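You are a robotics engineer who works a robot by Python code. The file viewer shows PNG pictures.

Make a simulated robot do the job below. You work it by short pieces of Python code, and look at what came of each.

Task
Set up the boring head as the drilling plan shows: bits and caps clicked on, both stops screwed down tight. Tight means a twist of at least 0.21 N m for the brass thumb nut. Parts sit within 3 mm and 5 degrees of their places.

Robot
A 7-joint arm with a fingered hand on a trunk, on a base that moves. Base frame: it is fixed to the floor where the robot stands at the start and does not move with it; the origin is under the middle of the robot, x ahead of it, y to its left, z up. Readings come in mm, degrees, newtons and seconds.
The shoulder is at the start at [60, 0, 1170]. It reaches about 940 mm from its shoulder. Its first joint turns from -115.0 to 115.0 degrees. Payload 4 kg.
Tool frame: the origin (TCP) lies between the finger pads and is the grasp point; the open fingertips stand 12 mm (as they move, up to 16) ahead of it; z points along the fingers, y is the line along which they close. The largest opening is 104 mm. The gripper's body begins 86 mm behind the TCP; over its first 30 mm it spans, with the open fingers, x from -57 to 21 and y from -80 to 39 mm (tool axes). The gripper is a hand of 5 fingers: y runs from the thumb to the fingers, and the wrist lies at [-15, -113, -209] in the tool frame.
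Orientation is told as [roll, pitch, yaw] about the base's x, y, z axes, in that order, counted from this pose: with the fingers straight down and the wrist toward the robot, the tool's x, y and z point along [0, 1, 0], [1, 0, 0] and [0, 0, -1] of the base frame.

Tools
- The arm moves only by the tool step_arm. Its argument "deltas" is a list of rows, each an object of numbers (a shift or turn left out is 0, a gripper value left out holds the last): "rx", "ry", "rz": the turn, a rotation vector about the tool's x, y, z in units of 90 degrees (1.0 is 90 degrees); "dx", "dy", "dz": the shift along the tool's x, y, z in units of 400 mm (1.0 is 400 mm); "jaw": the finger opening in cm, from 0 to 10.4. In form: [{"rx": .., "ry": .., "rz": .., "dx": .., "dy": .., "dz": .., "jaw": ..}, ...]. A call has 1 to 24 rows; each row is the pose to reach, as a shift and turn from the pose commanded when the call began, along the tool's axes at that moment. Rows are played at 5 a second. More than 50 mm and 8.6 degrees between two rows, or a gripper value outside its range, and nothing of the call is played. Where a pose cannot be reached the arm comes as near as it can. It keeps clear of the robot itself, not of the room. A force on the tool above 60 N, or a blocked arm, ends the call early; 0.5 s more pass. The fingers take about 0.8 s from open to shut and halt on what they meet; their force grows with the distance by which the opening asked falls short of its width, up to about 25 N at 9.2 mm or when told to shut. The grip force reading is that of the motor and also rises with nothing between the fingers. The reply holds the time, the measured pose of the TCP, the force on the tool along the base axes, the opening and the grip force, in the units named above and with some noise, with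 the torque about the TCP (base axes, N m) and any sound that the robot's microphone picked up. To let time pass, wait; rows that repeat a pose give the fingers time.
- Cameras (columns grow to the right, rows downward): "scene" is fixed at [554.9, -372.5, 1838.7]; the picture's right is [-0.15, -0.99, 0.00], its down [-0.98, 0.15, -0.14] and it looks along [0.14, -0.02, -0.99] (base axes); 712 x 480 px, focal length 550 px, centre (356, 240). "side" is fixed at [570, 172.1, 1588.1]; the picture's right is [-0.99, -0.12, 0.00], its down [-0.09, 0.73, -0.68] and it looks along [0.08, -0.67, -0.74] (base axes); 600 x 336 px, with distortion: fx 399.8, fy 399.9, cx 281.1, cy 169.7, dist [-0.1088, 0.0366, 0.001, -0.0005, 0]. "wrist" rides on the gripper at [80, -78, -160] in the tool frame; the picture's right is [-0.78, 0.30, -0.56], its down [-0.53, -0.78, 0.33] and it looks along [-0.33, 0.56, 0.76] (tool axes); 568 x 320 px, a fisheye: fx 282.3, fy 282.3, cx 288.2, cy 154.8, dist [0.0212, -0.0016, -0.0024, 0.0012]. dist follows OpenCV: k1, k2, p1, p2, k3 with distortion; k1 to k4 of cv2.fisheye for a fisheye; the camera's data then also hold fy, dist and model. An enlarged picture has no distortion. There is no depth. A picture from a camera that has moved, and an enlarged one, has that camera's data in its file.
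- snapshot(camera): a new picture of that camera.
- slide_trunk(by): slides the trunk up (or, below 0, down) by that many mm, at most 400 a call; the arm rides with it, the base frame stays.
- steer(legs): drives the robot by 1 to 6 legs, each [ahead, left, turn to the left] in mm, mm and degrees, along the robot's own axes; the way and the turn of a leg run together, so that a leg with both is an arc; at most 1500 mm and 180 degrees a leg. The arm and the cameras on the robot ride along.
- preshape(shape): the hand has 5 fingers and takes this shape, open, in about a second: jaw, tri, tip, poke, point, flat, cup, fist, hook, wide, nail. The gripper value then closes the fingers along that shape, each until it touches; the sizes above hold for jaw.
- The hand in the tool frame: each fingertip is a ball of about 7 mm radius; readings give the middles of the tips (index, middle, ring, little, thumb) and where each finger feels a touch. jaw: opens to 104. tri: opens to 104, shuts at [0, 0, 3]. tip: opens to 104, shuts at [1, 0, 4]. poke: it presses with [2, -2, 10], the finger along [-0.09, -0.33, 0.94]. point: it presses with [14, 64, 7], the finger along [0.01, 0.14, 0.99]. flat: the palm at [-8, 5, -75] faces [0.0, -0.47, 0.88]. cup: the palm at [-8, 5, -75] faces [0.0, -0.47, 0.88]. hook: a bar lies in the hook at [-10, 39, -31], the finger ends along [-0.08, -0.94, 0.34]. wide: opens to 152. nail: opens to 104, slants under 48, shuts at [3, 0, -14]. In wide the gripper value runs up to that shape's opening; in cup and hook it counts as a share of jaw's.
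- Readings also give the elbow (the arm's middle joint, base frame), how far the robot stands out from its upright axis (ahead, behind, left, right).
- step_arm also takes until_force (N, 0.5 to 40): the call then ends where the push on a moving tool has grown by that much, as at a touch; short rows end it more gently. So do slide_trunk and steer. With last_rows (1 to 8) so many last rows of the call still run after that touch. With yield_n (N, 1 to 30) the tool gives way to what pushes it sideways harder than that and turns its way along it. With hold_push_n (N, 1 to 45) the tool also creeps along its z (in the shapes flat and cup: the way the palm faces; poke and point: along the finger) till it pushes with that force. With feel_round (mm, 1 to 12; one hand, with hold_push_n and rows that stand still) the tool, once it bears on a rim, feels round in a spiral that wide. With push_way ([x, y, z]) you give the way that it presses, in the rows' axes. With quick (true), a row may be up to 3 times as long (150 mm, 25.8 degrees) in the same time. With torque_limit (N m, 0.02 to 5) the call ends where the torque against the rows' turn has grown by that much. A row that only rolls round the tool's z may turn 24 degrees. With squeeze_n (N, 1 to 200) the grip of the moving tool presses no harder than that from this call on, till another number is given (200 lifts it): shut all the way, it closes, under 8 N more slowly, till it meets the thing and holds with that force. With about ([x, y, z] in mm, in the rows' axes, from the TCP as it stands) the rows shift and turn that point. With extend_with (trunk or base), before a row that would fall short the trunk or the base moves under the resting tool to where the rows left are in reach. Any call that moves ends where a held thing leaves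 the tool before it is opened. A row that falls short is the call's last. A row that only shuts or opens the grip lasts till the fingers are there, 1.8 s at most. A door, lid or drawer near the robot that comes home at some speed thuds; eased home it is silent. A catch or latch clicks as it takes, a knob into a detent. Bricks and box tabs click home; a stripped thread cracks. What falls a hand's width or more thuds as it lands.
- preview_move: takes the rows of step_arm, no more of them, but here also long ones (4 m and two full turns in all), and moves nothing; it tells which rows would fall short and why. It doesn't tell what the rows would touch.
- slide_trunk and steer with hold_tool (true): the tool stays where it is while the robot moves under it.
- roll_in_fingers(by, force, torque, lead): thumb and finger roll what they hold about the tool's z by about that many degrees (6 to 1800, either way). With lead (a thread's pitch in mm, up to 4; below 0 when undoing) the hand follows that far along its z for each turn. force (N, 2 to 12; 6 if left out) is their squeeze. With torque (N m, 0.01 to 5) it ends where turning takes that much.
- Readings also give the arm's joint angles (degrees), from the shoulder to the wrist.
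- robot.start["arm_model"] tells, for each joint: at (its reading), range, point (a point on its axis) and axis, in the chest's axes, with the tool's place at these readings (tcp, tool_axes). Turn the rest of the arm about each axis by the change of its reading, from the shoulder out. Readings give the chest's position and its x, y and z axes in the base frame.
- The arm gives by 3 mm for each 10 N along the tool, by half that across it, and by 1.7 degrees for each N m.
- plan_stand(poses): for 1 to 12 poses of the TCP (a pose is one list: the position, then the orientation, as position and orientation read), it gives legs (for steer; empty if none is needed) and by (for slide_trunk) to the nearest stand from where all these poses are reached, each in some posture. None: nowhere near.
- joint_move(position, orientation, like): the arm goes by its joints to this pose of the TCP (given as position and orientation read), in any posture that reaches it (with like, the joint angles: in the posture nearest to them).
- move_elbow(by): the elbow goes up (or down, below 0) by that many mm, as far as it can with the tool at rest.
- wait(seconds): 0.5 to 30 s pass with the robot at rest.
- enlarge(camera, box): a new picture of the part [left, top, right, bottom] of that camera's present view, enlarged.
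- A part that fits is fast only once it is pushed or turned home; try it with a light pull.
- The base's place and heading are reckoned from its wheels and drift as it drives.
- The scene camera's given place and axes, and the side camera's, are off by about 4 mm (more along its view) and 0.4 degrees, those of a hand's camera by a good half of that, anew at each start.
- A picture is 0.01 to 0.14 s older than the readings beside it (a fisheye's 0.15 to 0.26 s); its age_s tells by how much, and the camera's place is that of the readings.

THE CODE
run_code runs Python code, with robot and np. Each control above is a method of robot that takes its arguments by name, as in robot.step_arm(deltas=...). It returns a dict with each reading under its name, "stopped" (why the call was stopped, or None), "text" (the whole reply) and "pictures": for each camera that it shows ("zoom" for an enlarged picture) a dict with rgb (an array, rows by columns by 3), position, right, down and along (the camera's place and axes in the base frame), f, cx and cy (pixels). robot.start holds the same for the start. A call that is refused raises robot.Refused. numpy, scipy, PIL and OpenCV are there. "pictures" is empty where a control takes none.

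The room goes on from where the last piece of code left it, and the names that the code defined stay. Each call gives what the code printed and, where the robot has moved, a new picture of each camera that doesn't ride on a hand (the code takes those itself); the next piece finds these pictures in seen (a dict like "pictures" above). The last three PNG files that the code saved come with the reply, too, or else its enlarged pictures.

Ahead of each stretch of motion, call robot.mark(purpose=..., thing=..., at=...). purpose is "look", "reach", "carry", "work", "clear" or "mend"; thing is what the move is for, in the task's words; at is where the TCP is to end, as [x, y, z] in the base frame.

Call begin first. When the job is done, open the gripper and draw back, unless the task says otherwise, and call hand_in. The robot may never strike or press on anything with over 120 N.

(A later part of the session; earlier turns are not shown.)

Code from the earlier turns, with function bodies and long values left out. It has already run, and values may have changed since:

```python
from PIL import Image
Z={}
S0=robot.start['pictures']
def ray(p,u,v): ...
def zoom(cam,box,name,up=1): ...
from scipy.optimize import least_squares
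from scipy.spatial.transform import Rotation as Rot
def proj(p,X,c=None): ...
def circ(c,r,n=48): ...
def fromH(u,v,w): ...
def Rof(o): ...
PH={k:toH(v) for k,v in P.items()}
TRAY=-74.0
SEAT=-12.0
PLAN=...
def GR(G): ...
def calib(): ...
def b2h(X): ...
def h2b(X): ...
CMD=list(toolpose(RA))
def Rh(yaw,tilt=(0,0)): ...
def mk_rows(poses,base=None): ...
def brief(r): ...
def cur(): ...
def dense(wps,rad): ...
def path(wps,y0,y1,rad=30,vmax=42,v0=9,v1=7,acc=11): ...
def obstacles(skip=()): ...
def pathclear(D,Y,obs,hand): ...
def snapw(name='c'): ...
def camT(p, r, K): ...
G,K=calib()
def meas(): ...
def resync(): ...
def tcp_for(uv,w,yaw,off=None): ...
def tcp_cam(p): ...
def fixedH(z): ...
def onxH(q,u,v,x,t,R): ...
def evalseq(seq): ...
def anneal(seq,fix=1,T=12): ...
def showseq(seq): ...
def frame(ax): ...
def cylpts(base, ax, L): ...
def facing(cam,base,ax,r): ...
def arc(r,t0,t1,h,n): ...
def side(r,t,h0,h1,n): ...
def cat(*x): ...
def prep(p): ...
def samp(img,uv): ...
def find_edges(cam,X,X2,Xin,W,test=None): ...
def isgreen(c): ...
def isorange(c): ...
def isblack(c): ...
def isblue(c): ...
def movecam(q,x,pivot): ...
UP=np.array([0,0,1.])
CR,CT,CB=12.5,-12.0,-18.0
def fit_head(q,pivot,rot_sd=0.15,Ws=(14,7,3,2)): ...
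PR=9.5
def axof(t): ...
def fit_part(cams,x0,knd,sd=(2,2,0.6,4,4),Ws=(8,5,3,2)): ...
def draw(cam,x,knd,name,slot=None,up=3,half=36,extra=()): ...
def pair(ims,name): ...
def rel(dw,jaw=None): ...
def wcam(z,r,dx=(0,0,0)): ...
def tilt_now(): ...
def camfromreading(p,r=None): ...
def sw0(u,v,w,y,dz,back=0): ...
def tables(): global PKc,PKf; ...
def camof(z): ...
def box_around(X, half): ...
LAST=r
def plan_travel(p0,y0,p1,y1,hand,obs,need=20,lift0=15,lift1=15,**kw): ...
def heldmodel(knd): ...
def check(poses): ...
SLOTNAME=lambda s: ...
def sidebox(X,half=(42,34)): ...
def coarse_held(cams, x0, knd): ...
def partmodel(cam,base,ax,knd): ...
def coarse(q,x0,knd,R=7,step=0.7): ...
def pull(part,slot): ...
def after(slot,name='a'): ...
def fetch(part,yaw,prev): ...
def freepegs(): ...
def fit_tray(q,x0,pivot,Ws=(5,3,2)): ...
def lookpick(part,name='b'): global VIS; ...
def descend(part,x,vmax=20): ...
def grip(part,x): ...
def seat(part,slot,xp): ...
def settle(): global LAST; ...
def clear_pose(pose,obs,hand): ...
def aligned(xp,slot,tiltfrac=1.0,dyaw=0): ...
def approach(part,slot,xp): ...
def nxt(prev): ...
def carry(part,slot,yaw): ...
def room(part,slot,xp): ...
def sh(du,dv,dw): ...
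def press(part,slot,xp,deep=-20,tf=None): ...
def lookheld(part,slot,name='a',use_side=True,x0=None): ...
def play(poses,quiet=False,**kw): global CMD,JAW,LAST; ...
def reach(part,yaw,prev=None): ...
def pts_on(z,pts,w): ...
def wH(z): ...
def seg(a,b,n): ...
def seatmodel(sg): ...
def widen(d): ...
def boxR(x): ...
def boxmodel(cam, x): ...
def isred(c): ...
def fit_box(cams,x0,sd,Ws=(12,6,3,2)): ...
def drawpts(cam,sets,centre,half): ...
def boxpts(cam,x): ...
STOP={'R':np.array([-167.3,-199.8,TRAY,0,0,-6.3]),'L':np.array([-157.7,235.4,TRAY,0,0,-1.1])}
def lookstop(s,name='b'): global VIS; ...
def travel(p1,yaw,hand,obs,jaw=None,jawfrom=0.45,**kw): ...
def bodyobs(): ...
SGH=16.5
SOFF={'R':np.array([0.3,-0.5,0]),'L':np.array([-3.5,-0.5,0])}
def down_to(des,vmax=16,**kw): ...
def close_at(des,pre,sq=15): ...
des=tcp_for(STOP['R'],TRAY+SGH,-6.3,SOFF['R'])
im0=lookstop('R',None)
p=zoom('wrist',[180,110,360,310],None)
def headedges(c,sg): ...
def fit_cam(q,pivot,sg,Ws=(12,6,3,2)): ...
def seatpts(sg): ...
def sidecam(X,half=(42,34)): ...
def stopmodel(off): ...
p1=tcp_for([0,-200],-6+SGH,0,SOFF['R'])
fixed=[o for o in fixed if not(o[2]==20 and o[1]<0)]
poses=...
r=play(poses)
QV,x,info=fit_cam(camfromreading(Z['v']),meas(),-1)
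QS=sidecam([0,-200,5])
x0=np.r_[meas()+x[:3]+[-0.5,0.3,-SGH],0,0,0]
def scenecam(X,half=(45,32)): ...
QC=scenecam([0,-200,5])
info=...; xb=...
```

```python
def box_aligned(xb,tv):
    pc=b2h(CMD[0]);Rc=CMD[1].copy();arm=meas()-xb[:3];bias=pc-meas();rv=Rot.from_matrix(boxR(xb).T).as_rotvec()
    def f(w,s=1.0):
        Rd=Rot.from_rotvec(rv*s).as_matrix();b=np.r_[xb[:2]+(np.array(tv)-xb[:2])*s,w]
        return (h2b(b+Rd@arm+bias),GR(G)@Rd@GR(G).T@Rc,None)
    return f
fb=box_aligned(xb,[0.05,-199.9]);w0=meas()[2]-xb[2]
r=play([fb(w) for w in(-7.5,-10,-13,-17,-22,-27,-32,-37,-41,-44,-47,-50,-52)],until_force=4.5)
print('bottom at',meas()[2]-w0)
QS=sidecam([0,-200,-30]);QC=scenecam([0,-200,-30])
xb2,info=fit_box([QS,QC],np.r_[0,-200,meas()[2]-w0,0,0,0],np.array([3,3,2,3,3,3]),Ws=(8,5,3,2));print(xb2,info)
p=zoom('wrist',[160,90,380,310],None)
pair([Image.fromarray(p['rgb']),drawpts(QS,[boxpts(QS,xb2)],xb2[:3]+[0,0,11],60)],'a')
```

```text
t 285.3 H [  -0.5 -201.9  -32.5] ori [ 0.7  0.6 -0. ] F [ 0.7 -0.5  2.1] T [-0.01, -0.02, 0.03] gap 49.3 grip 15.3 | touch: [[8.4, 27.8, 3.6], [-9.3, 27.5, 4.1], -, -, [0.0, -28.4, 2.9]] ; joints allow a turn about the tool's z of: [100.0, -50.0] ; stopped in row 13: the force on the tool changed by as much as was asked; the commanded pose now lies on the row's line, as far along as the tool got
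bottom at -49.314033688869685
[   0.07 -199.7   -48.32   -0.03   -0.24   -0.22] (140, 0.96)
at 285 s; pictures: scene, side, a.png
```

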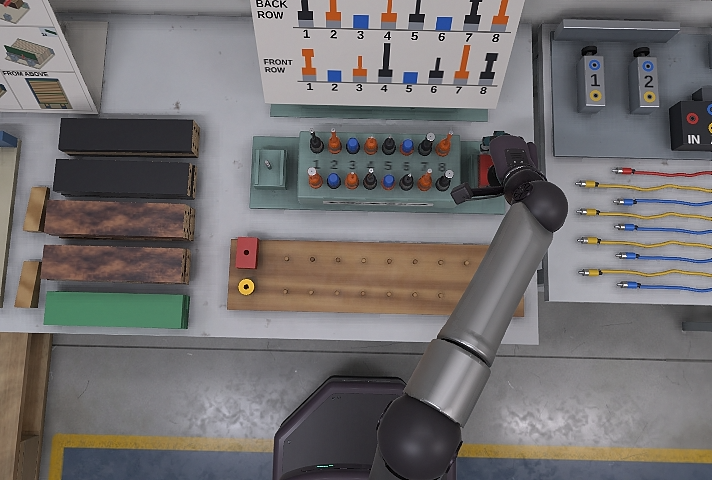

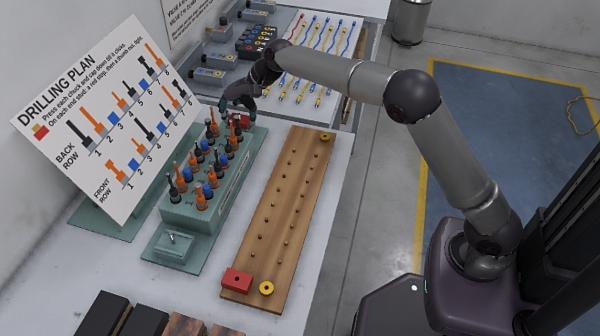

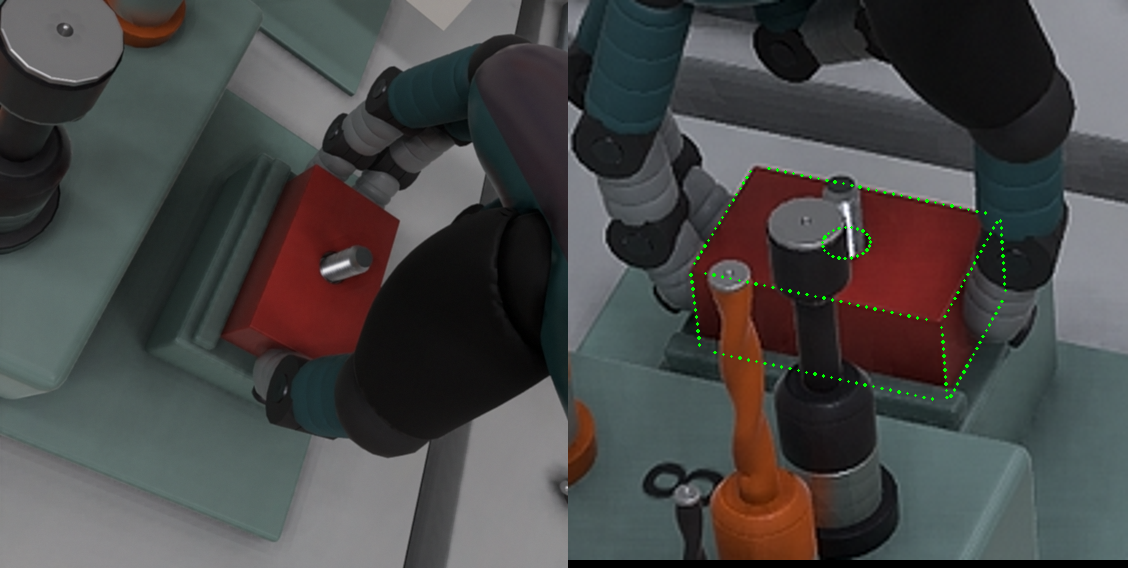

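```python
fixed+= [(d,-200,20,-26) for d in(-10,10)]
SOFF['L']=np.array([-3.0,-3.0,0])
p1=tcp_for(STOP['L'],-36,-1.1,SOFF['L'])
poses=travel(p1,-1.1,widen(18),[o for o in obstacles() if not(o[2]==20 and o[3]==-26)]+bodyobs(),lift0=40,lift1=25,vmax=42)
robot.mark(purpose='clear',thing='right red stop',at=[float(x) for x in CMD[0]])
play([(CMD[0],CMD[1],6.5)],quiet=True);print(LAST['fingertips'])
robot.mark(purpose='reach',thing='left red stop',at=[float(x) for x in h2b([*p1[:2],TRAY+SGH])])
r=play(poses);settle();print(LAST['fingertips'],r['joint angles']);im0=lookstop('L',None)
QS=sidecam([-185,235,-50]);pair([im0,Image.fromarray(QS['rgb'])],'b')
print('thumb',VIS+Rof([0,0,-1.1])@np.array(LAST['fingertips'][4]))
```

```text
heights 106 101 clear 3.0 rows 22
[[8.6, 39.9, 4.0], [-8.1, 39.7, 3.9], [-25.7, -7.7, -56.4], [-36.6, -8.5, -62.6], [0.5, -41.1, 3.1]]
t 291.7 H [-155.6  237.1  -35. ] ori [-0.2 -0.1 -1.2] F [-0.   0.2  0.5] T [-0.03, 0.02, 0.06] gap 66.3 grip 0.1 | joints allow a turn about the tool's z of: [110.0, -160.0]
[[8.6, 39.9, 4.0], [-8.1, 39.7, 3.9], [-25.0, -7.5, -55.3], [-36.6, -8.5, -62.6], [0.5, -41.1, 3.1]] [-57.2, 22.5, -33.3, 95.8, -10.4, 32.8, 37.5]
vis-reading [-2.44 -0.06 -1.12] vis-cmd [-3.38 -1.34 -0.22] yaw -1.3366492149353153 (88, 0.94)
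thumb [-199.1   238.29  -39.32]
at 292 s; pictures: scene, side, b.png
```

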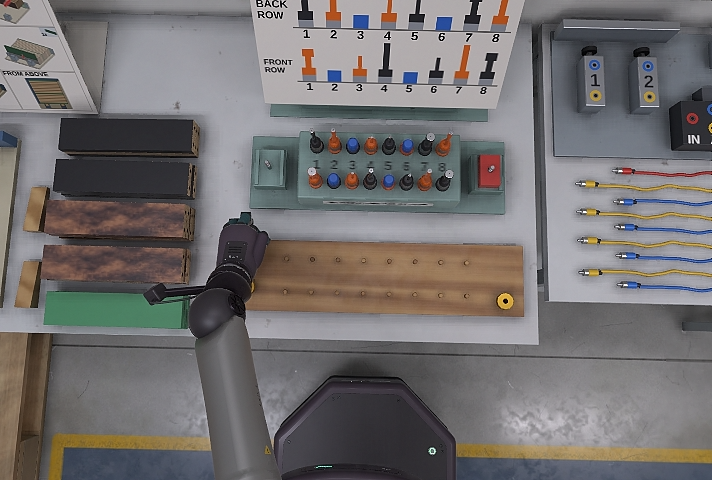

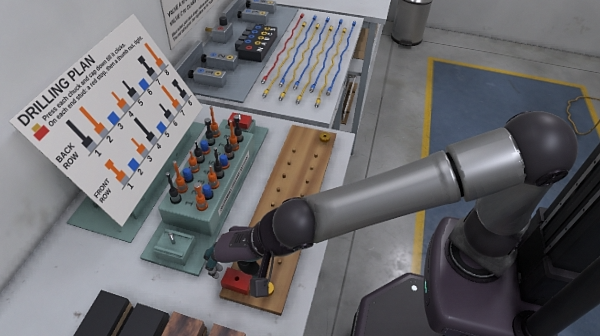

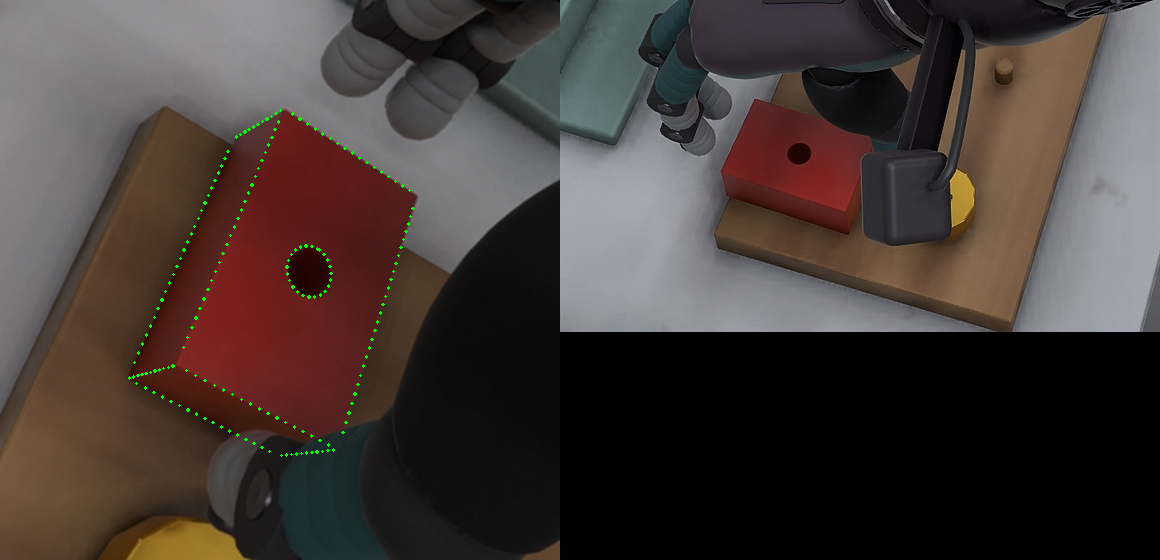

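```python
dz=(TRAY+SGH+0.5)-VIS[2]
r=play([sh(3,0.8,-1),sh(4.9,1.2,-3),sh(4.9,1.2,-7),sh(4.9,1.2,-11),sh(4.9,1.2,-16),sh(4.9,1.2,dz)],until_force=2.5)
im0=lookstop('L',None);print('thumb',VIS+Rof([0,0,-1.1])@np.array(LAST['fingertips'][4]))
p=zoom('wrist',[180,160,330,310],None);pair([im0,Image.fromarray(p['rgb'])],'b')
```

```text
t 294.0 H [-151.7  240.   -57.5] ori [-0.2 -0.1 -1.2] F [ 0.6  0.3 -0.3] T [0.01, 0.0, -0.02] gap 66.3 grip 0.0 | joints allow a turn about the tool's z of: [120.0, -170.0]
vis-reading [-2.23 -0.81  0.65] vis-cmd [-4.22 -0.39 -0.07] yaw -1.644819292026436 (71, 0.94)
thumb [-195.05  240.44  -59.95]
at 294 s; pictures: scene, side, b.png
```

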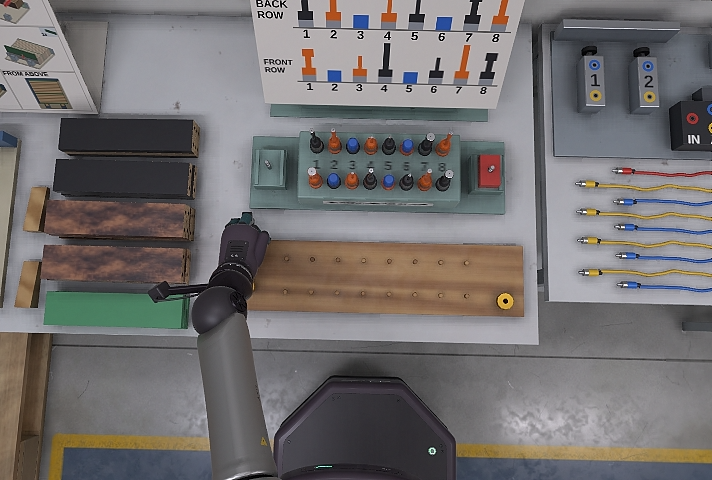

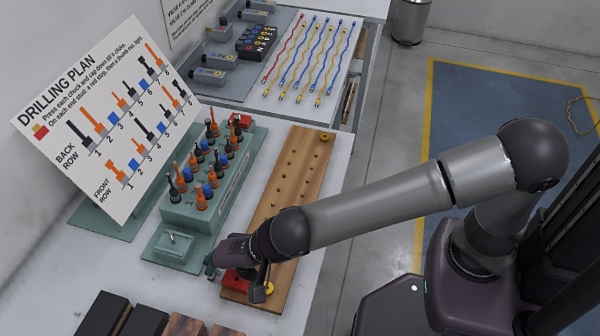

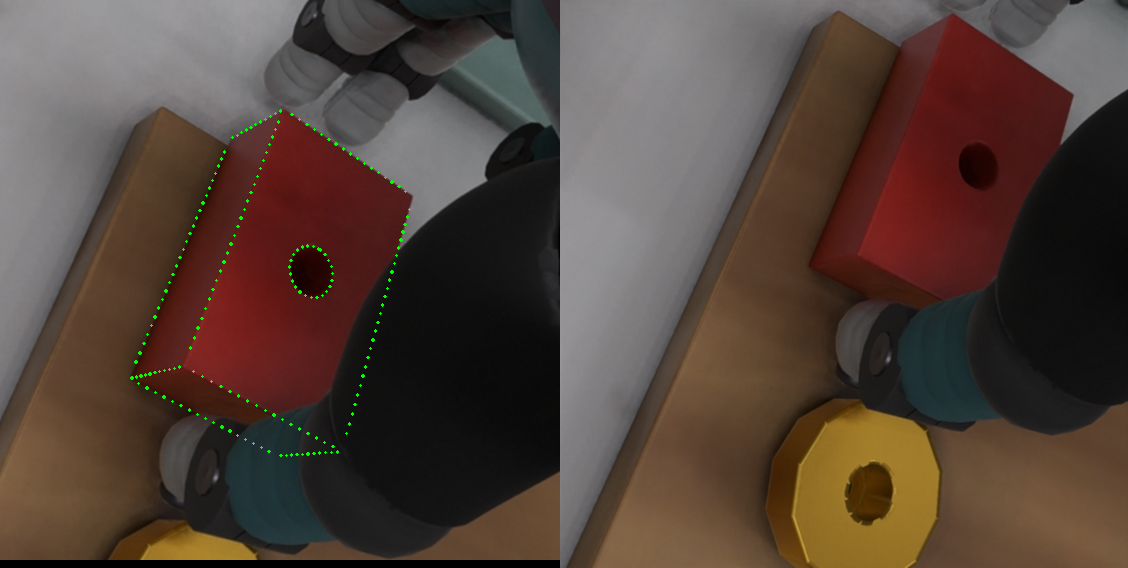

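```python
a=sh(-1.0,-0.8,0)
r=play([(a[0],a[1],5.7),(a[0],a[1],0.0)],squeeze_n=15)
assert 44<r['finger_gap']<56
CMD[0]=CMD[0]+GR(G)@np.array([-3,-0.4,0])
off=np.array([-3.2,-0.3,0])
p1=tcp_for([0,200],-6+SGH,0,off)
fixed=[o for o in fixed if not(o[2]==20 and o[1]>0)]
poses=travel(p1,0,np.r_[widen(10),stopmodel(off)],[o for o in obstacles() if not(o[2]==4 and o[3]<-60)]+bodyobs(),lift0=30,lift1=14,need=16,v0=5,vmax=34)
robot.mark(purpose='carry',thing='left red stop onto its stud',at=[float(x) for x in h2b([*p1[:2],-48+SGH])])
r=play(poses);settle()
Z['v']=zoom('wrist',[130,60,380,310],None);QV=camfromreading(Z['v'])
QS=sidecam([0,200,5],(48,38));QC=scenecam([0,200,5])
x0=np.r_[meas()+[-1.5,-3,-SGH],0,0,0]
for cams in([QV],[QS],[QS,QC]):
    xb,info=fit_box(cams,x0,np.array([3,3,1.5,3,3,3]));print(xb,info)
pair([drawpts(c,[boxpts(c,xb),seatpts(1)],xb[:3],65) for c in(QV,QS,QC)],'a')
```

```text
t 295.4 H [-153.5  237.3  -56.8] ori [-0.2 -0.1 -1.2] F [0.1 0.5 0. ] T [0.01, -0.01, -0.02] gap 49.5 grip 14.9 | touch: [[9.2, 27.4, 3.7], [-7.8, 27.8, 3.6], -, -, [-0.3, -27.3, 3.3]] ; joints allow a turn about the tool's z of: [120.0, -170.0]
heights -27 38 clear 3.9 rows 10
t 298.8 H [  3.2 202.5   9.1] ori [ 0.1 -0.1  0.3] F [-0.1 -0.8 -1.2] T [-0.02, -0.03, 0.02] gap 49.2 grip 15.1 | touch: [[8.6, 27.6, 4.1], [-8.1, 28.2, 4.5], -, -, [-0.6, -28.3, 2.6]] ; joints allow a turn about the tool's z of: [60.0, -80.0]
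[  2.33 199.53  -8.42  -0.12  -0.26  -0.03] (96, 0.96)
[  1.3  200.36  -9.27  -0.16  -0.48  -0.26] (94, 0.98)
[  1.3  200.36  -9.27  -0.16  -0.48  -0.26] (94, 0.98)
at 299 s; pictures: scene, side, a.png
```

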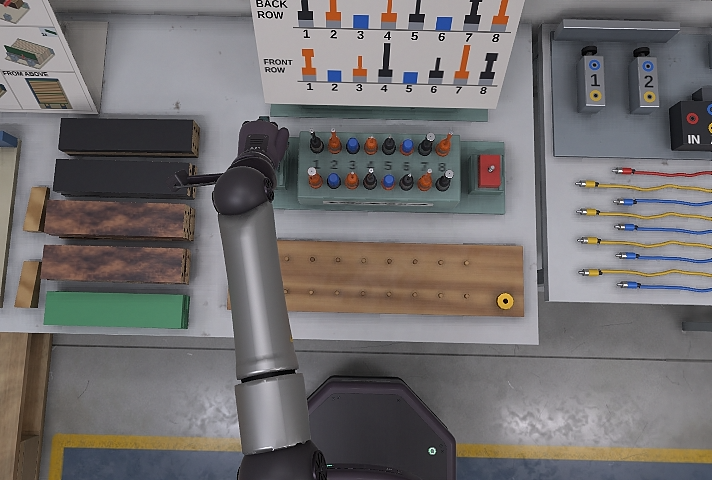

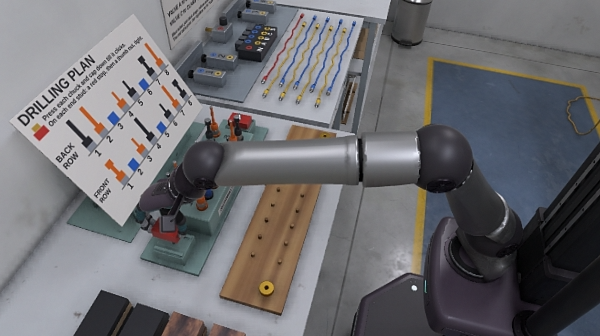

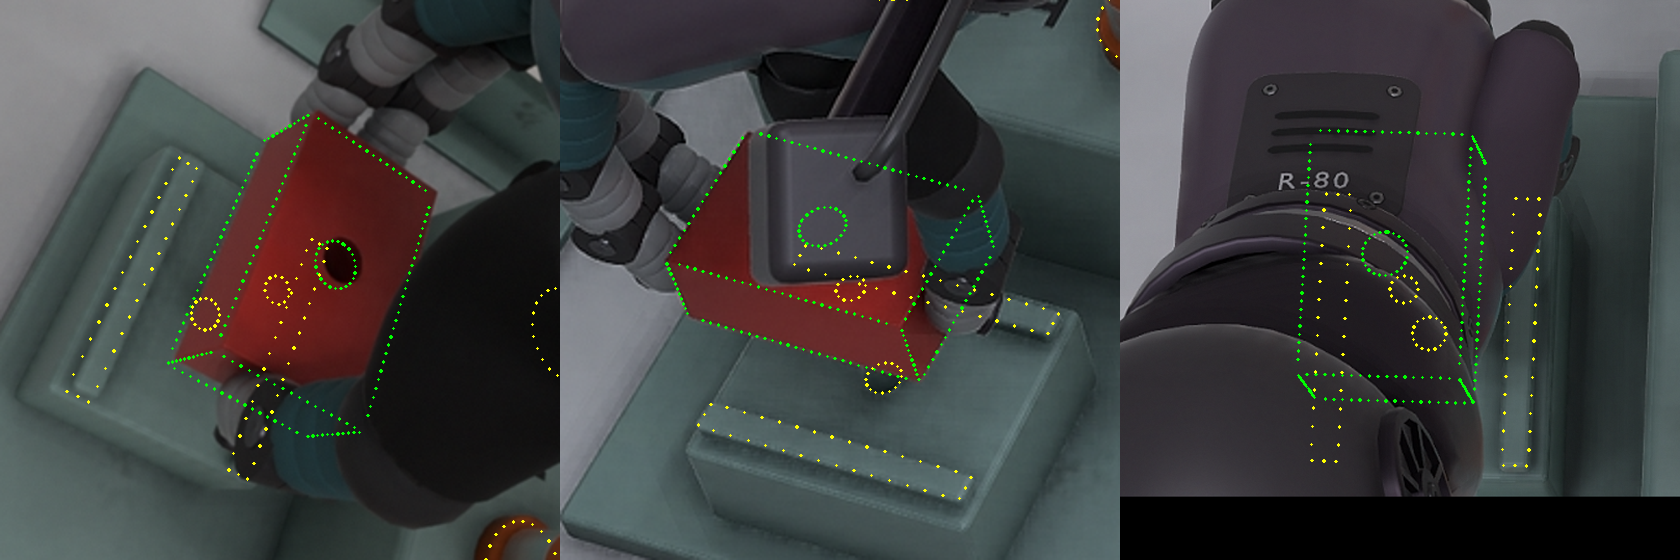

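```python
def fit_cam2(q,pivot,sg,Ws=(8,5,3,2),x=None):
    prep(q);x=np.zeros(6) if x is None else x
    for W in Ws:
        c=movecam(q,x,pivot);E=[]
        for s in PLAN:
            b=np.r_[PH[s][:2],0];tf,hw=facing(c,b,UP,CR);hw=max(hw,0.01)
            if (b-c['position'])@c['along']<0.5*np.linalg.norm(b-c['position']): continue
            L,dL=cat(arc(CR,tf-hw,tf+hw,CB,int(2+14*hw)),arc(CR,tf+hw,tf+2*np.pi-hw,CT,int(2+14*(np.pi-hw))))
            X=cylpts(b,UP,L);ins=isorange if (int(s[1])+(s[0]=='F'))%2==0 else isblack
            e,n,ok,w=find_edges(c,X,cylpts(b,UP,L+dL),cylpts(b,UP,L*[0,1,1]),W,lambda i,o: ins(i)&isgreen(o));E.append((X[ok],e[ok],n[ok]))
        # base plate against the table: back edge (top) and end (foot)
        for a,b in [((69.8,sg*150,-78.6),(69.8,sg*238,-78.6))]+([((-69,239.8,PLB),(69,239.8,PLB))] if sg>0 else [((-69,-239.8,-78.6),(69,-239.8,-78.6))])+[((-69.8,sg*130,-78.6 if c['position'][0]>-70 else PLB),(-69.8,sg*238,-78.6 if c['position'][0]>-70 else PLB))]:
            X,d=seg(a,b,30);e,n,ok,w=find_edges(c,X,X+d,X*[0.5,0.9,1],W,lambda i,o: isgreen(i)&~isgreen(o)&(o.min(-1)>60));E.append((X[ok],e[ok],n[ok]))
        X,e,n=[np.concatenate(a) for a in zip(*E)]
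        f=lambda x: np.r_[((proj(movecam(q,x,pivot),X)-e)*n).sum(1)/0.7,x[:3]/1.5,x[3:]/0.15]
        s=least_squares(f,x,loss='cauchy',f_scale=1.5 if W<8 else 4);x=s.x
    return movecam(q,x,pivot),x,([len(a[0]) for a in E if len(a[0])],round(float(np.mean(abs(s.fun)<1)),2))
q=fixedH('hs1');o,d=ray(q,200,264);print('plate foot',o+d*(239.8-o[1])/d[1]);PLB=-86
Z['v']=zoom('wrist',[170,100,400,320],None)
QV,x,info=fit_cam2(camfromreading(Z['v']),meas(),1);print(x,info)
for cams in([QV],[QV,QS]):
    xb,info=fit_box(cams,np.r_[0.8,200.3,-8.3,0,0,0],np.array([3,3,1.0,3,3,3]),Ws=(6,3,2));print(xb,info)
pair([drawpts(c,[boxpts(c,xb),seatpts(1),seg((-69,239.8,PLB),(69,239.8,PLB),30)[0]],xb[:3],70) for c in(QV,QS)],'a')
```

```text
plate foot [ 11.33 239.8  -91.02]
[-1.5   0.97 -0.68 -0.11 -0.04 -0.06] ([20, 8, 8, 2, 15, 28, 30], 0.99)
[  1.09 200.29  -9.47  -0.32  -0.52  -0.14] (104, 0.94)
[  0.98 200.44  -9.13  -0.24  -0.31  -0.31] (189, 0.98)
at 299 s; pictures: a.png
```

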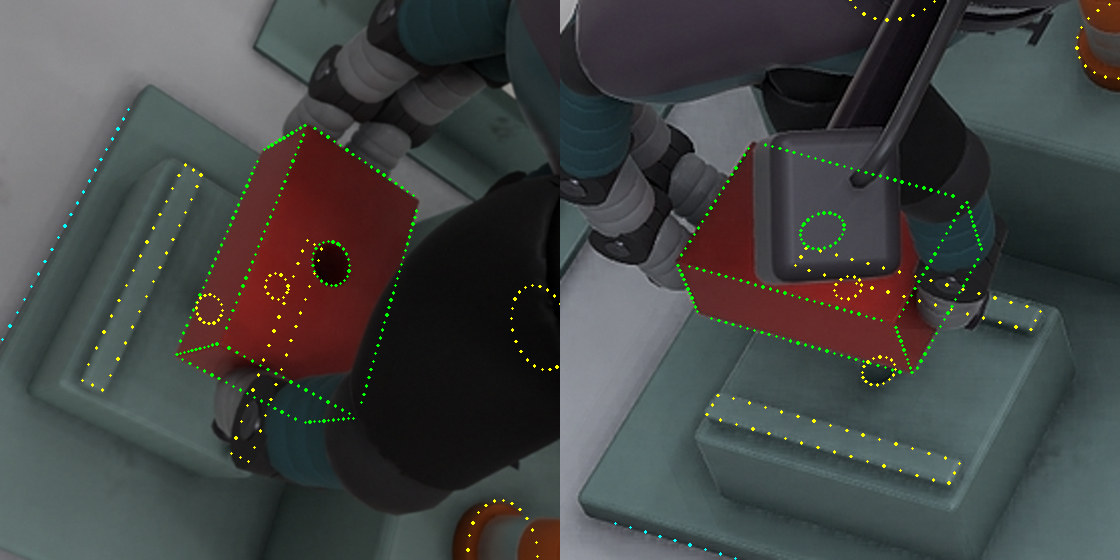

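```python
fb=box_aligned(xb,[-0.2,200.1]);w0=meas()[2]-xb[2]
r=play([fb(w) for w in(-9,-10,-13,-17,-22,-27,-32,-37,-41,-44,-47,-50,-52)],until_force=4.5)
print('bottom at',meas()[2]-w0)
QS=sidecam([0,200,-30])
xb2,info=fit_box([QS],np.r_[0,200,meas()[2]-w0,0,0,0],np.array([1,1,2,3,3,3]),Ws=(8,5,3,2));print(xb2,info)
p=zoom('wrist',[160,90,380,310],None)
pair([Image.fromarray(p['rgb']),drawpts(QS,[boxpts(QS,xb2)],xb2[:3]+[0,0,11],60)],'a')
```

```text
t 301.7 H [  2.5 200.7 -13.7] ori [0.  0.5 0.3] F [-0.2  1.  -1.7] T [0.04, 0.02, -0.03] gap 49.4 grip 15.4 | touch: [[8.9, 28.0, 4.1], [-8.5, 27.3, 3.7], -, -, [0.6, -27.9, 3.4]] ; joints allow a turn about the tool's z of: [70.0, -90.0] ; stopped in row 10: the force on the tool changed by as much as was asked; the commanded pose now lies on the row's line, as far along as the tool got
bottom at -32.033907901964795
[ -0.32 198.7  -32.18  -0.32   0.27  -0.24] (87, 0.98)
at 302 s; pictures: scene, side, a.png
```

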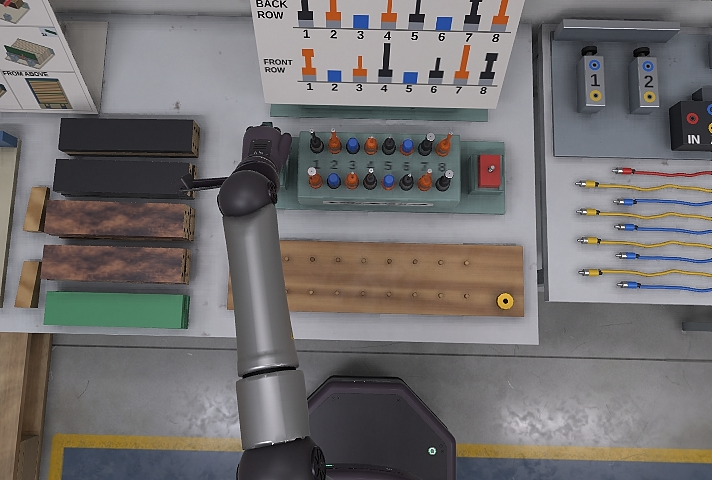

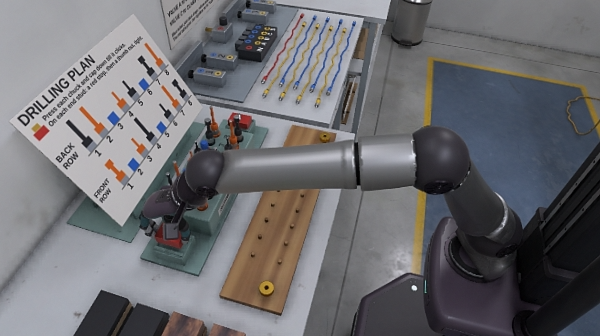

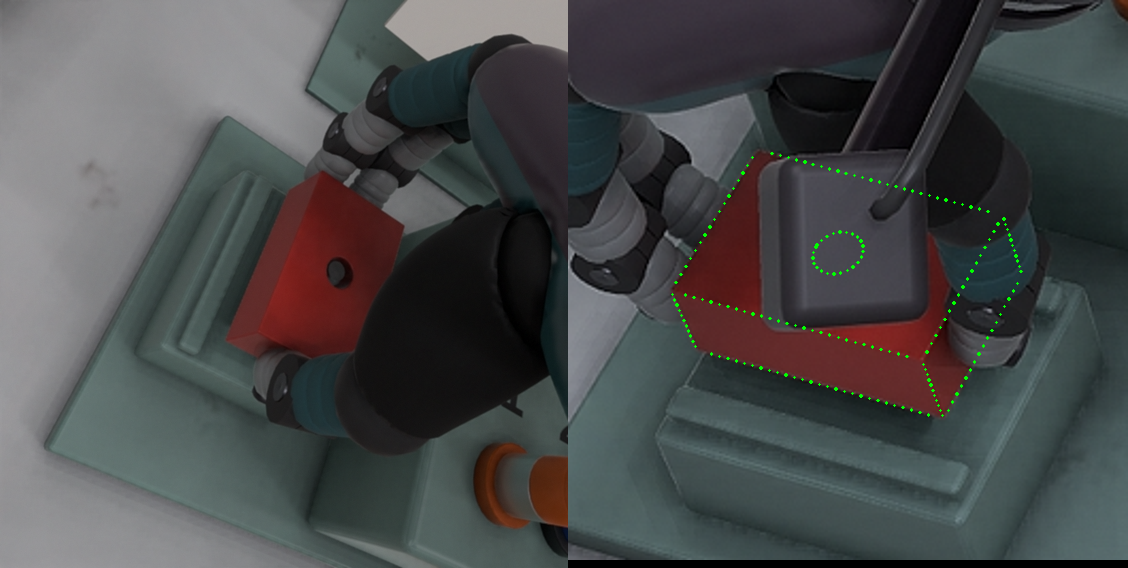

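```python
r=play([sh(0,1.2,-1),sh(0,1.2,-4),sh(0,1.2,-8),sh(0,1.2,-12),sh(0,1.2,-15),sh(0,1.2,-18),sh(0,1.2,-21)],until_force=5)
print('bottom at',meas()[2]-w0)
QS=sidecam([0,200,-30])
xb2,info=fit_box([QS],np.r_[0,200,meas()[2]-w0,0,0,0],np.array([1,1,2,3,3,3]),Ws=(8,5,3,2));print(xb2,info)
p=zoom('wrist',[160,90,380,310],None)
pair([Image.fromarray(p['rgb']),drawpts(QS,[boxpts(QS,xb2)],xb2[:3]+[0,0,11],60)],'a')
```

```text
t 303.7 H [  1.5 202.  -27.4] ori [0.1 0.3 0.2] F [ 3.4 -1.9 -0.6] T [0.01, -0.03, 0.0] gap 49.3 grip 15.1 | touch: [[9.6, 28.7, 3.8], [-9.5, 27.8, 4.8], -, -, [-0.9, -27.9, 2.1]] ; joints allow a turn about the tool's z of: [70.0, -90.0] ; stopped in row 7: the force on the tool changed by as much as was asked; the commanded pose now lies on the row's line, as far along as the tool got
bottom at -45.732735876651304
[ -0.1  201.08 -46.06   4.84  -1.09   0.37] (64, 0.92)
at 304 s; pictures: scene, side, a.png
```

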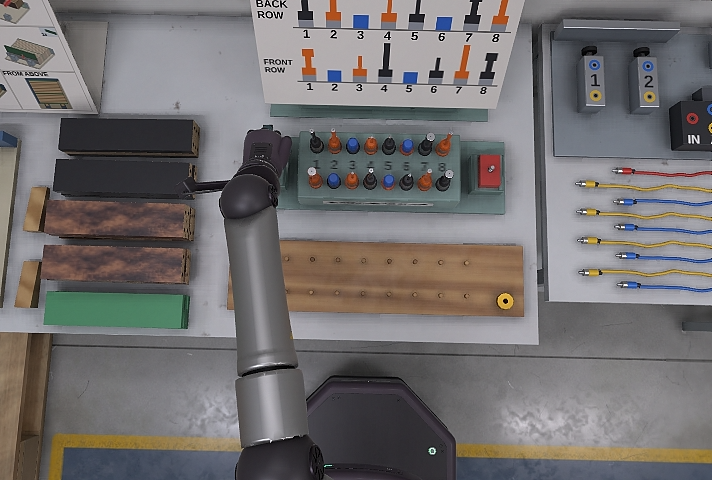

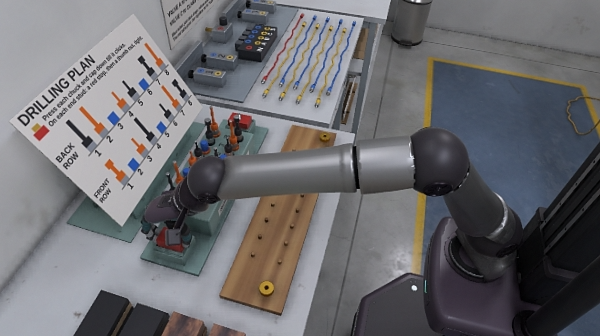

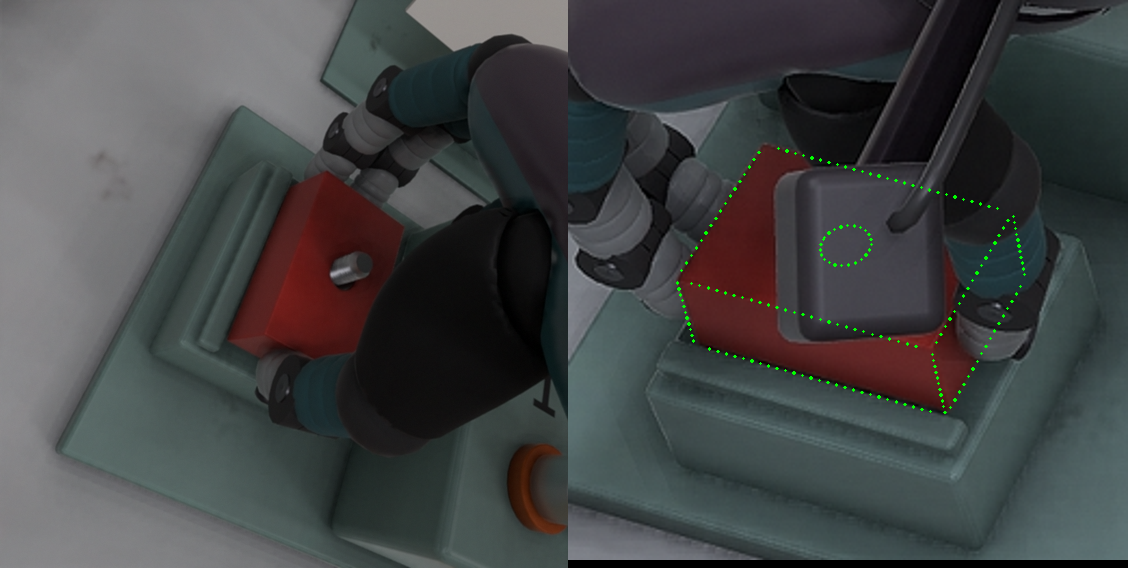

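```python
robot.mark(purpose='mend',thing='left red stop caught on its rail',at=[float(x) for x in rel(-2.3)[0]])
xb=xb2.copy();xb[5]=0.2;xb[4]=-0.5
fb=box_aligned(xb,[0.1,199.9])
r=play([fb(-44,0.4),fb(-43,0.85),fb(-43.3),fb(-45),fb(-47.5),fb(-50),fb(-52.5)],until_force=5)
print('bottom at',meas()[2]-w0)
QS=sidecam([0,200,-30])
xb2,info=fit_box([QS],np.r_[0,200,meas()[2]-w0,0,0,0],np.array([1,1,2,3,3,3]),Ws=(8,5,3,2));print(xb2,info)
p=zoom('wrist',[160,90,380,310],None)
pair([Image.fromarray(p['rgb']),drawpts(QS,[boxpts(QS,xb2)],xb2[:3]+[0,0,11],60)],'a')
```

```text
t 306.0 H [  1.1 202.6 -31.6] ori [-4.6  0.7  0.2] F [1.2 0.1 1.1] T [0.04, -0.07, 0.0] gap 49.3 grip 15.2 | touch: [[9.5, 27.7, 4.4], [-8.5, 27.8, 3.8], -, -, [0.5, -27.9, 3.2]] ; joints allow a turn about the tool's z of: [70.0, -90.0] ; stopped in row 7: the force on the tool changed by as much as was asked; the commanded pose now lies on the row's line, as far along as the tool got
bottom at -49.93218449692396
[ -0.15 199.52 -49.74  -1.05  -0.5   -0.91] (46, 1.0)
at 306 s; pictures: scene, side, a.png
```

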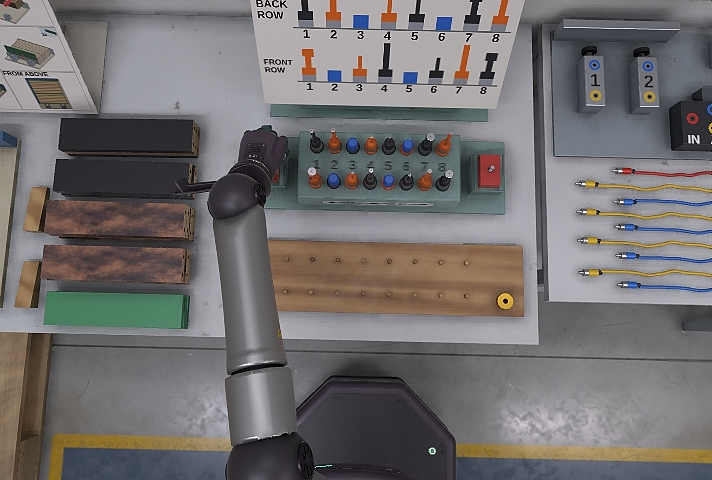

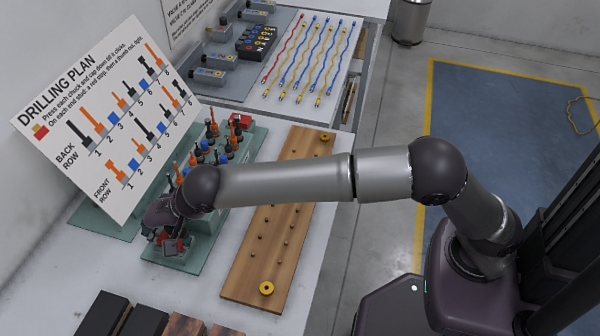

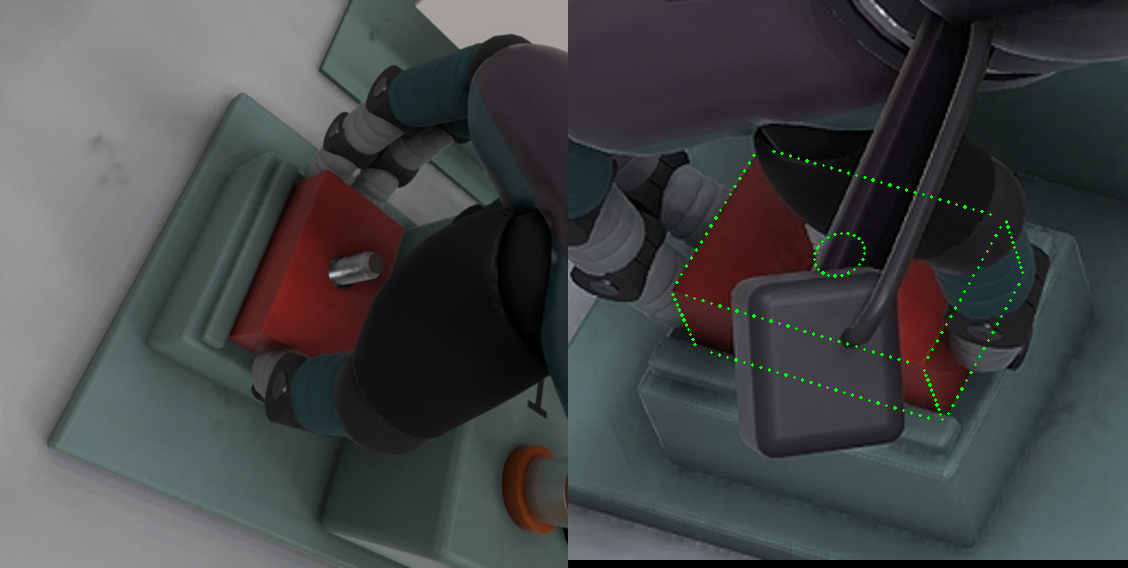

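```python
fixed+= [(d,200,20,-26) for d in(-10,10)]
NGH=15.0
NOFF=np.array([0.8,0,0])
p1=tcp_for(PH['nutL'],-22,0,NOFF)
poses=travel(p1,0,widen(18),[o for o in obstacles() if not(o[2]==20 and o[3]==-26)]+bodyobs(),lift0=42,lift1=14,vmax=40)
robot.mark(purpose='clear',thing='left red stop',at=[float(x) for x in CMD[0]])
play([(CMD[0],CMD[1],6.8)],quiet=True)
robot.mark(purpose='reach',thing='left brass thumb nut',at=[float(x) for x in h2b([*p1[:2],TRAY+NGH])])
r=play(poses)
r=robot.preshape(shape='tip');LAST=r;brief(r);print(r['fingertips'])
QS=sidecam([0,200,-30]);QC=scenecam([0,200,-30])
xb2,info=fit_box([QS,QC],np.r_[0,200,-48,0,0,0],np.array([3,3,2,3,3,3]),Ws=(8,5,3,2));print('left stop',xb2,info)
p=zoom('wrist',[170,120,370,320],None)
pair([Image.fromarray(p['rgb']),drawpts(QS,[boxpts(QS,xb2)],xb2[:3]+[0,0,11],60)],'a')
```

```text
heights 31 -8 clear 3.4 rows 12
t 310.3 H [-219.2  231.4  -20.4] ori [-0.3 -0.1  0.2] F [-0.4 -0.3  0.8] T [-0.02, 0.01, 0.01] gap 70.0 grip 0.0 | joints allow a turn about the tool's z of: [130.0, -20.0]
t 311.2 H [-219.1  231.4  -20.4] ori [-0.3  0.   0.3] F [ 0.2 -0.3  0.4] T [0.0, -0.02, -0.05] gap 104.0 grip 0.0 | 
[[1.8, 57.6, 2.2], [-8.8, -3.7, -45.4], [-25.2, -6.4, -55.0], [-36.2, -7.6, -61.3], [-0.5, -59.0, 2.3]]
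left stop [ -1.25 200.95 -47.5   -0.38  -0.26  -0.4 ] (211, 0.98)
at 311 s; pictures: scene, side, a.png
```

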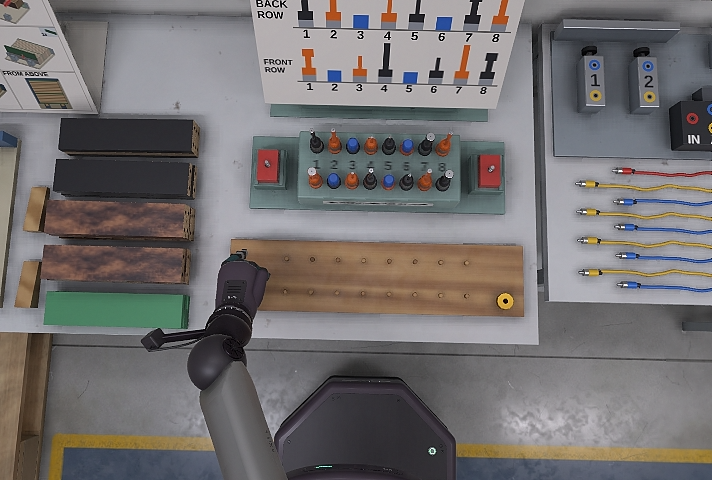

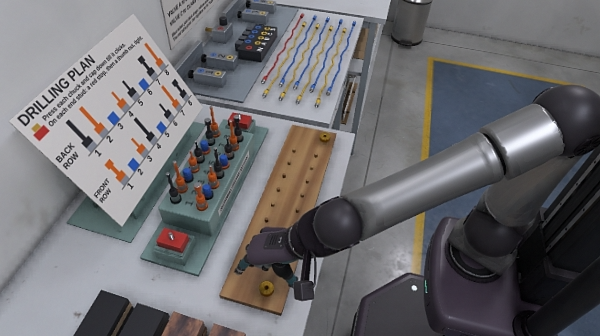

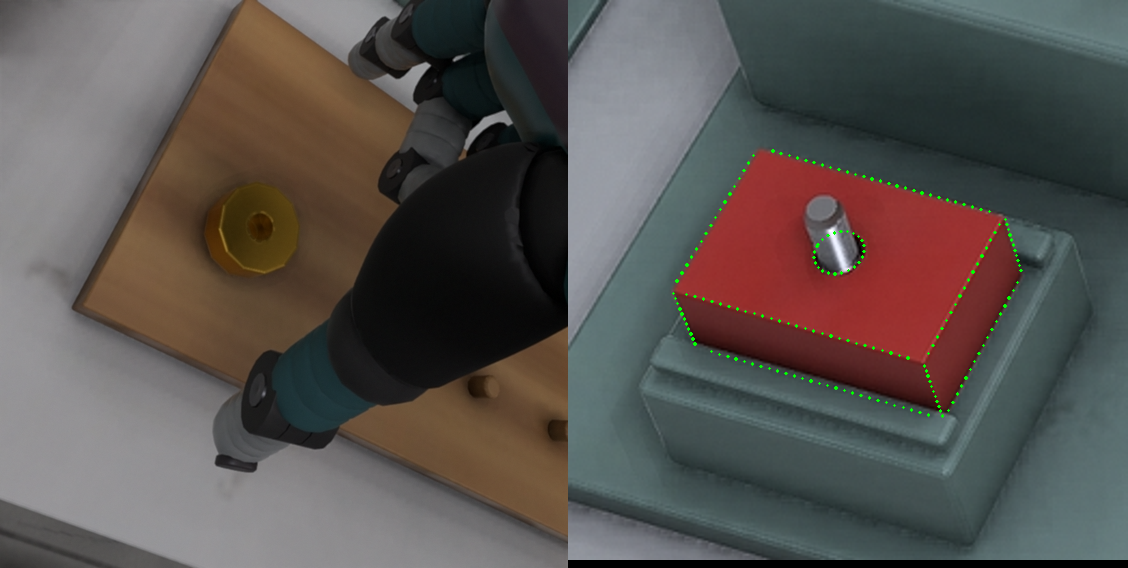

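```python
NR,NH0,NH1=14.5,4.4,16.3
def nutmodel(cam,x):
    R=boxR(x);c=R.T@(cam['position']-x[:3]);E=[]
    for i in range(12):
        a,b=np.radians(30*i),np.radians(30*i+30);m=(a+b)/2;A=np.array([NR*np.cos(a),NR*np.sin(a),0]);B=np.array([NR*np.cos(b),NR*np.sin(b),0])
        if c[0]*np.cos(m)+c[1]*np.sin(m)>NR*0.966: E.append(seg(A+[0,0,NH0],B+[0,0,NH0],6))
        else: E.append(seg(A+[0,0,NH1-0.3],B+[0,0,NH1-0.3],6))
    t=np.linspace(0,6.1,20);E.append((np.stack([4.7*np.cos(t),4.7*np.sin(t),0*t+NH1],1),0.3*np.stack([-np.sin(t),np.cos(t),0*t],1)))
    return cat(*E)
def isgold(c): return (c[...,2]<0.42*c[...,0])&(c[...,1]>0.45*c[...,0])
def fit_nut(cams,x0,sd,Ws=(10,5,3,2),angles=(0,10,20)):
    best=None
    for a in angles:
        x=np.array(x0,float);x[5]+=a;xi=x.copy()
        for W in Ws:
            E=[]
            for c in cams:
                L,dL=nutmodel(c,x);T=lambda L: x[:3]+L@boxR(x).T
                Wc=max(2,round(W*c['f']/np.linalg.norm(c['position']-x[:3])/4.5));hole=np.hypot(L[:,0],L[:,1])<6
                e,n,ok,w=find_edges(c,T(L),T(L+dL),T(L*[0,0,1]),Wc,lambda i,o: np.where(hole[:,None],isgold(o),isgold(i)&~isgold(o)));E.append((c,L[ok],e[ok],n[ok],w[ok]))
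            f=lambda x: np.concatenate([((proj(c,x[:3]+L@boxR(x).T)-e)*n).sum(1)*w/0.7 for c,L,e,n,w in E]+[(x-xi)/sd])
            s=least_squares(f,x,loss='cauchy',f_scale=1.0 if W<6 else 3);x=s.x
        sc=np.sum(abs(s.fun)<0.8)
        if best is None or sc>best[0]: best=(sc,x,len(s.fun))
    return best[1],(best[2],int(best[0]))
def nutpts(cam,x): return x[:3]+nutmodel(cam,x)[0]@boxR(x).T
def looknut(s,name='b'):
    global VIS
    x0=NUT[s];p=zoom('wrist',box_around(x0[:3]+[0,0,11],65),None);q=camfromreading(p)
    x,info=fit_nut([q],x0,np.array([3,3,0.7,0.1,0.1,10]));VIS=meas()-(x-x0)[:3]
    print('vis-reading',VIS-meas(),'vis-cmd',VIS-b2h(CMD[0]),'angle',x[5],info)
    im=drawpts(q,[nutpts(q,x)],x[:3]+[0,0,11],42)
    if name: im.save(name+'.png')
    return im
NUT={s:np.r_[PH['nut'+s][:2],TRAY,0,0,0] for s in 'LR'}
QS=sidecam([-219,234,-60],(30,24));x,info=fit_nut([QS,fixedH('t1')],NUT['L'],np.array([2,2,0.5,0.1,0.1,10]));print(x,info);NUT['L']=x;NUT['L'][2:5]=[TRAY,0,0]
x,info=fit_nut([fixedH('nR'),fixedH('t3')],NUT['R'],np.array([2,2,0.5,0.1,0.1,10]));print(x,info);NUT['R']=x;NUT['R'][2:5]=[TRAY,0,0]
im0=looknut('L',None);pair([im0,drawpts(QS,[nutpts(QS,NUT['L'])],NUT['L'][:3]+[0,0,10],30)],'b')
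```

```text
[-219.26  233.85  -74.61   -0.02   -0.     27.34] (91, 78)
[-233.21 -231.7   -73.05   -0.01    0.02   -0.17] (94, 76)
vis-reading [ 0.47 -1.64 -4.96] vis-cmd [ 0.51 -3.31 -3.32] angle 29.532926433160583 (50, 44)
at 311 s; pictures: b.png
```

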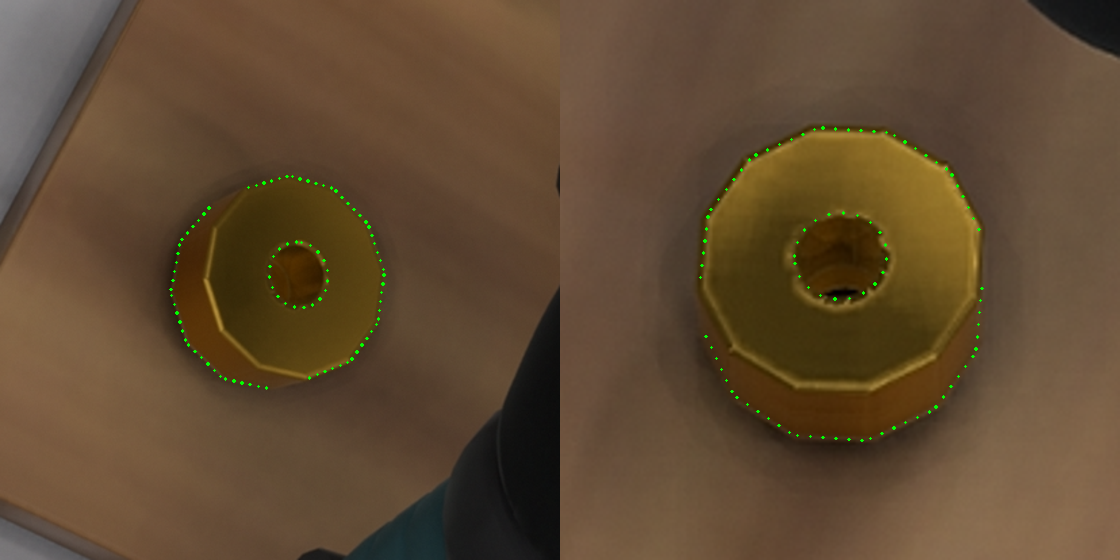

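```python
NR=14.85
def looknut(s,name='b'):
    global VIS
    x0=NUT[s];p=zoom('wrist',box_around(x0[:3]+[0,0,11],65),None);q=camfromreading(p)
    dz=0.4*(b2h(CMD[0])[2]-meas()[2]);x0=x0-[0,0,dz,0,0,0]
    x,info=fit_nut([q],x0,np.array([3,3,0.12,0.1,0.1,5]),angles=(0,));VIS=meas()-(x-NUT[s])[:3]
    print('vis-reading',VIS-meas(),'vis-cmd',VIS-b2h(CMD[0]),'angle',x[5],info)
    im=drawpts(q,[nutpts(q,x)],x[:3]+[0,0,11],42)
    if name: im.save(name+'.png')
    return im
looknut('L',None)
p0,y0=cur();des=tcp_for(NUT['L'],TRAY+NGH,13,NOFF);d=des-VIS
ws=[0.12,0.35,0.6,0.8,0.93,1.0];jw=[8,6,4.6,4.2,4.2,4.2]
poses=[(h2b(p0+np.r_[d[:2]*min(1,(i+1)/3),d[2]*s]),Rh(y0+(13-y0)*min(1,(i+1)/3)),j) for i,(s,j) in enumerate(zip(ws,jw))]
r=play(poses);print(r['fingertips']);im0=looknut('L',None);print(des-VIS)
QS=sidecam([-219,234,-50],(36,28));pair([im0,Image.fromarray(QS['rgb'])],'b')
```

```text
vis-reading [-1.23 -0.   -0.66] vis-cmd [-1.19 -1.67  0.98] angle 29.181179888640433 (50, 48)
t 313.0 H [-216.6  233.3  -55.8] ori [-0.2  0.2 13.2] F [-0.4  0.1  0.3] T [0.0, -0.02, -0.03] gap 41.4 grip 0.1 | joints allow a turn about the tool's z of: [160.0, 0.0]
[[-0.7, 27.2, 4.8], [-8.8, -4.3, -47.0], [-25.2, -6.4, -55.0], [-36.2, -7.6, -61.3], [-0.5, -29.2, 2.6]]
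vis-reading [-1.65  0.69 -2.18] vis-cmd [-0.38 -0.8   2.05] angle 30.110566549537047 (48, 39)
[-0.8  -0.87 -1.06]
at 313 s; pictures: scene, side, b.png
```

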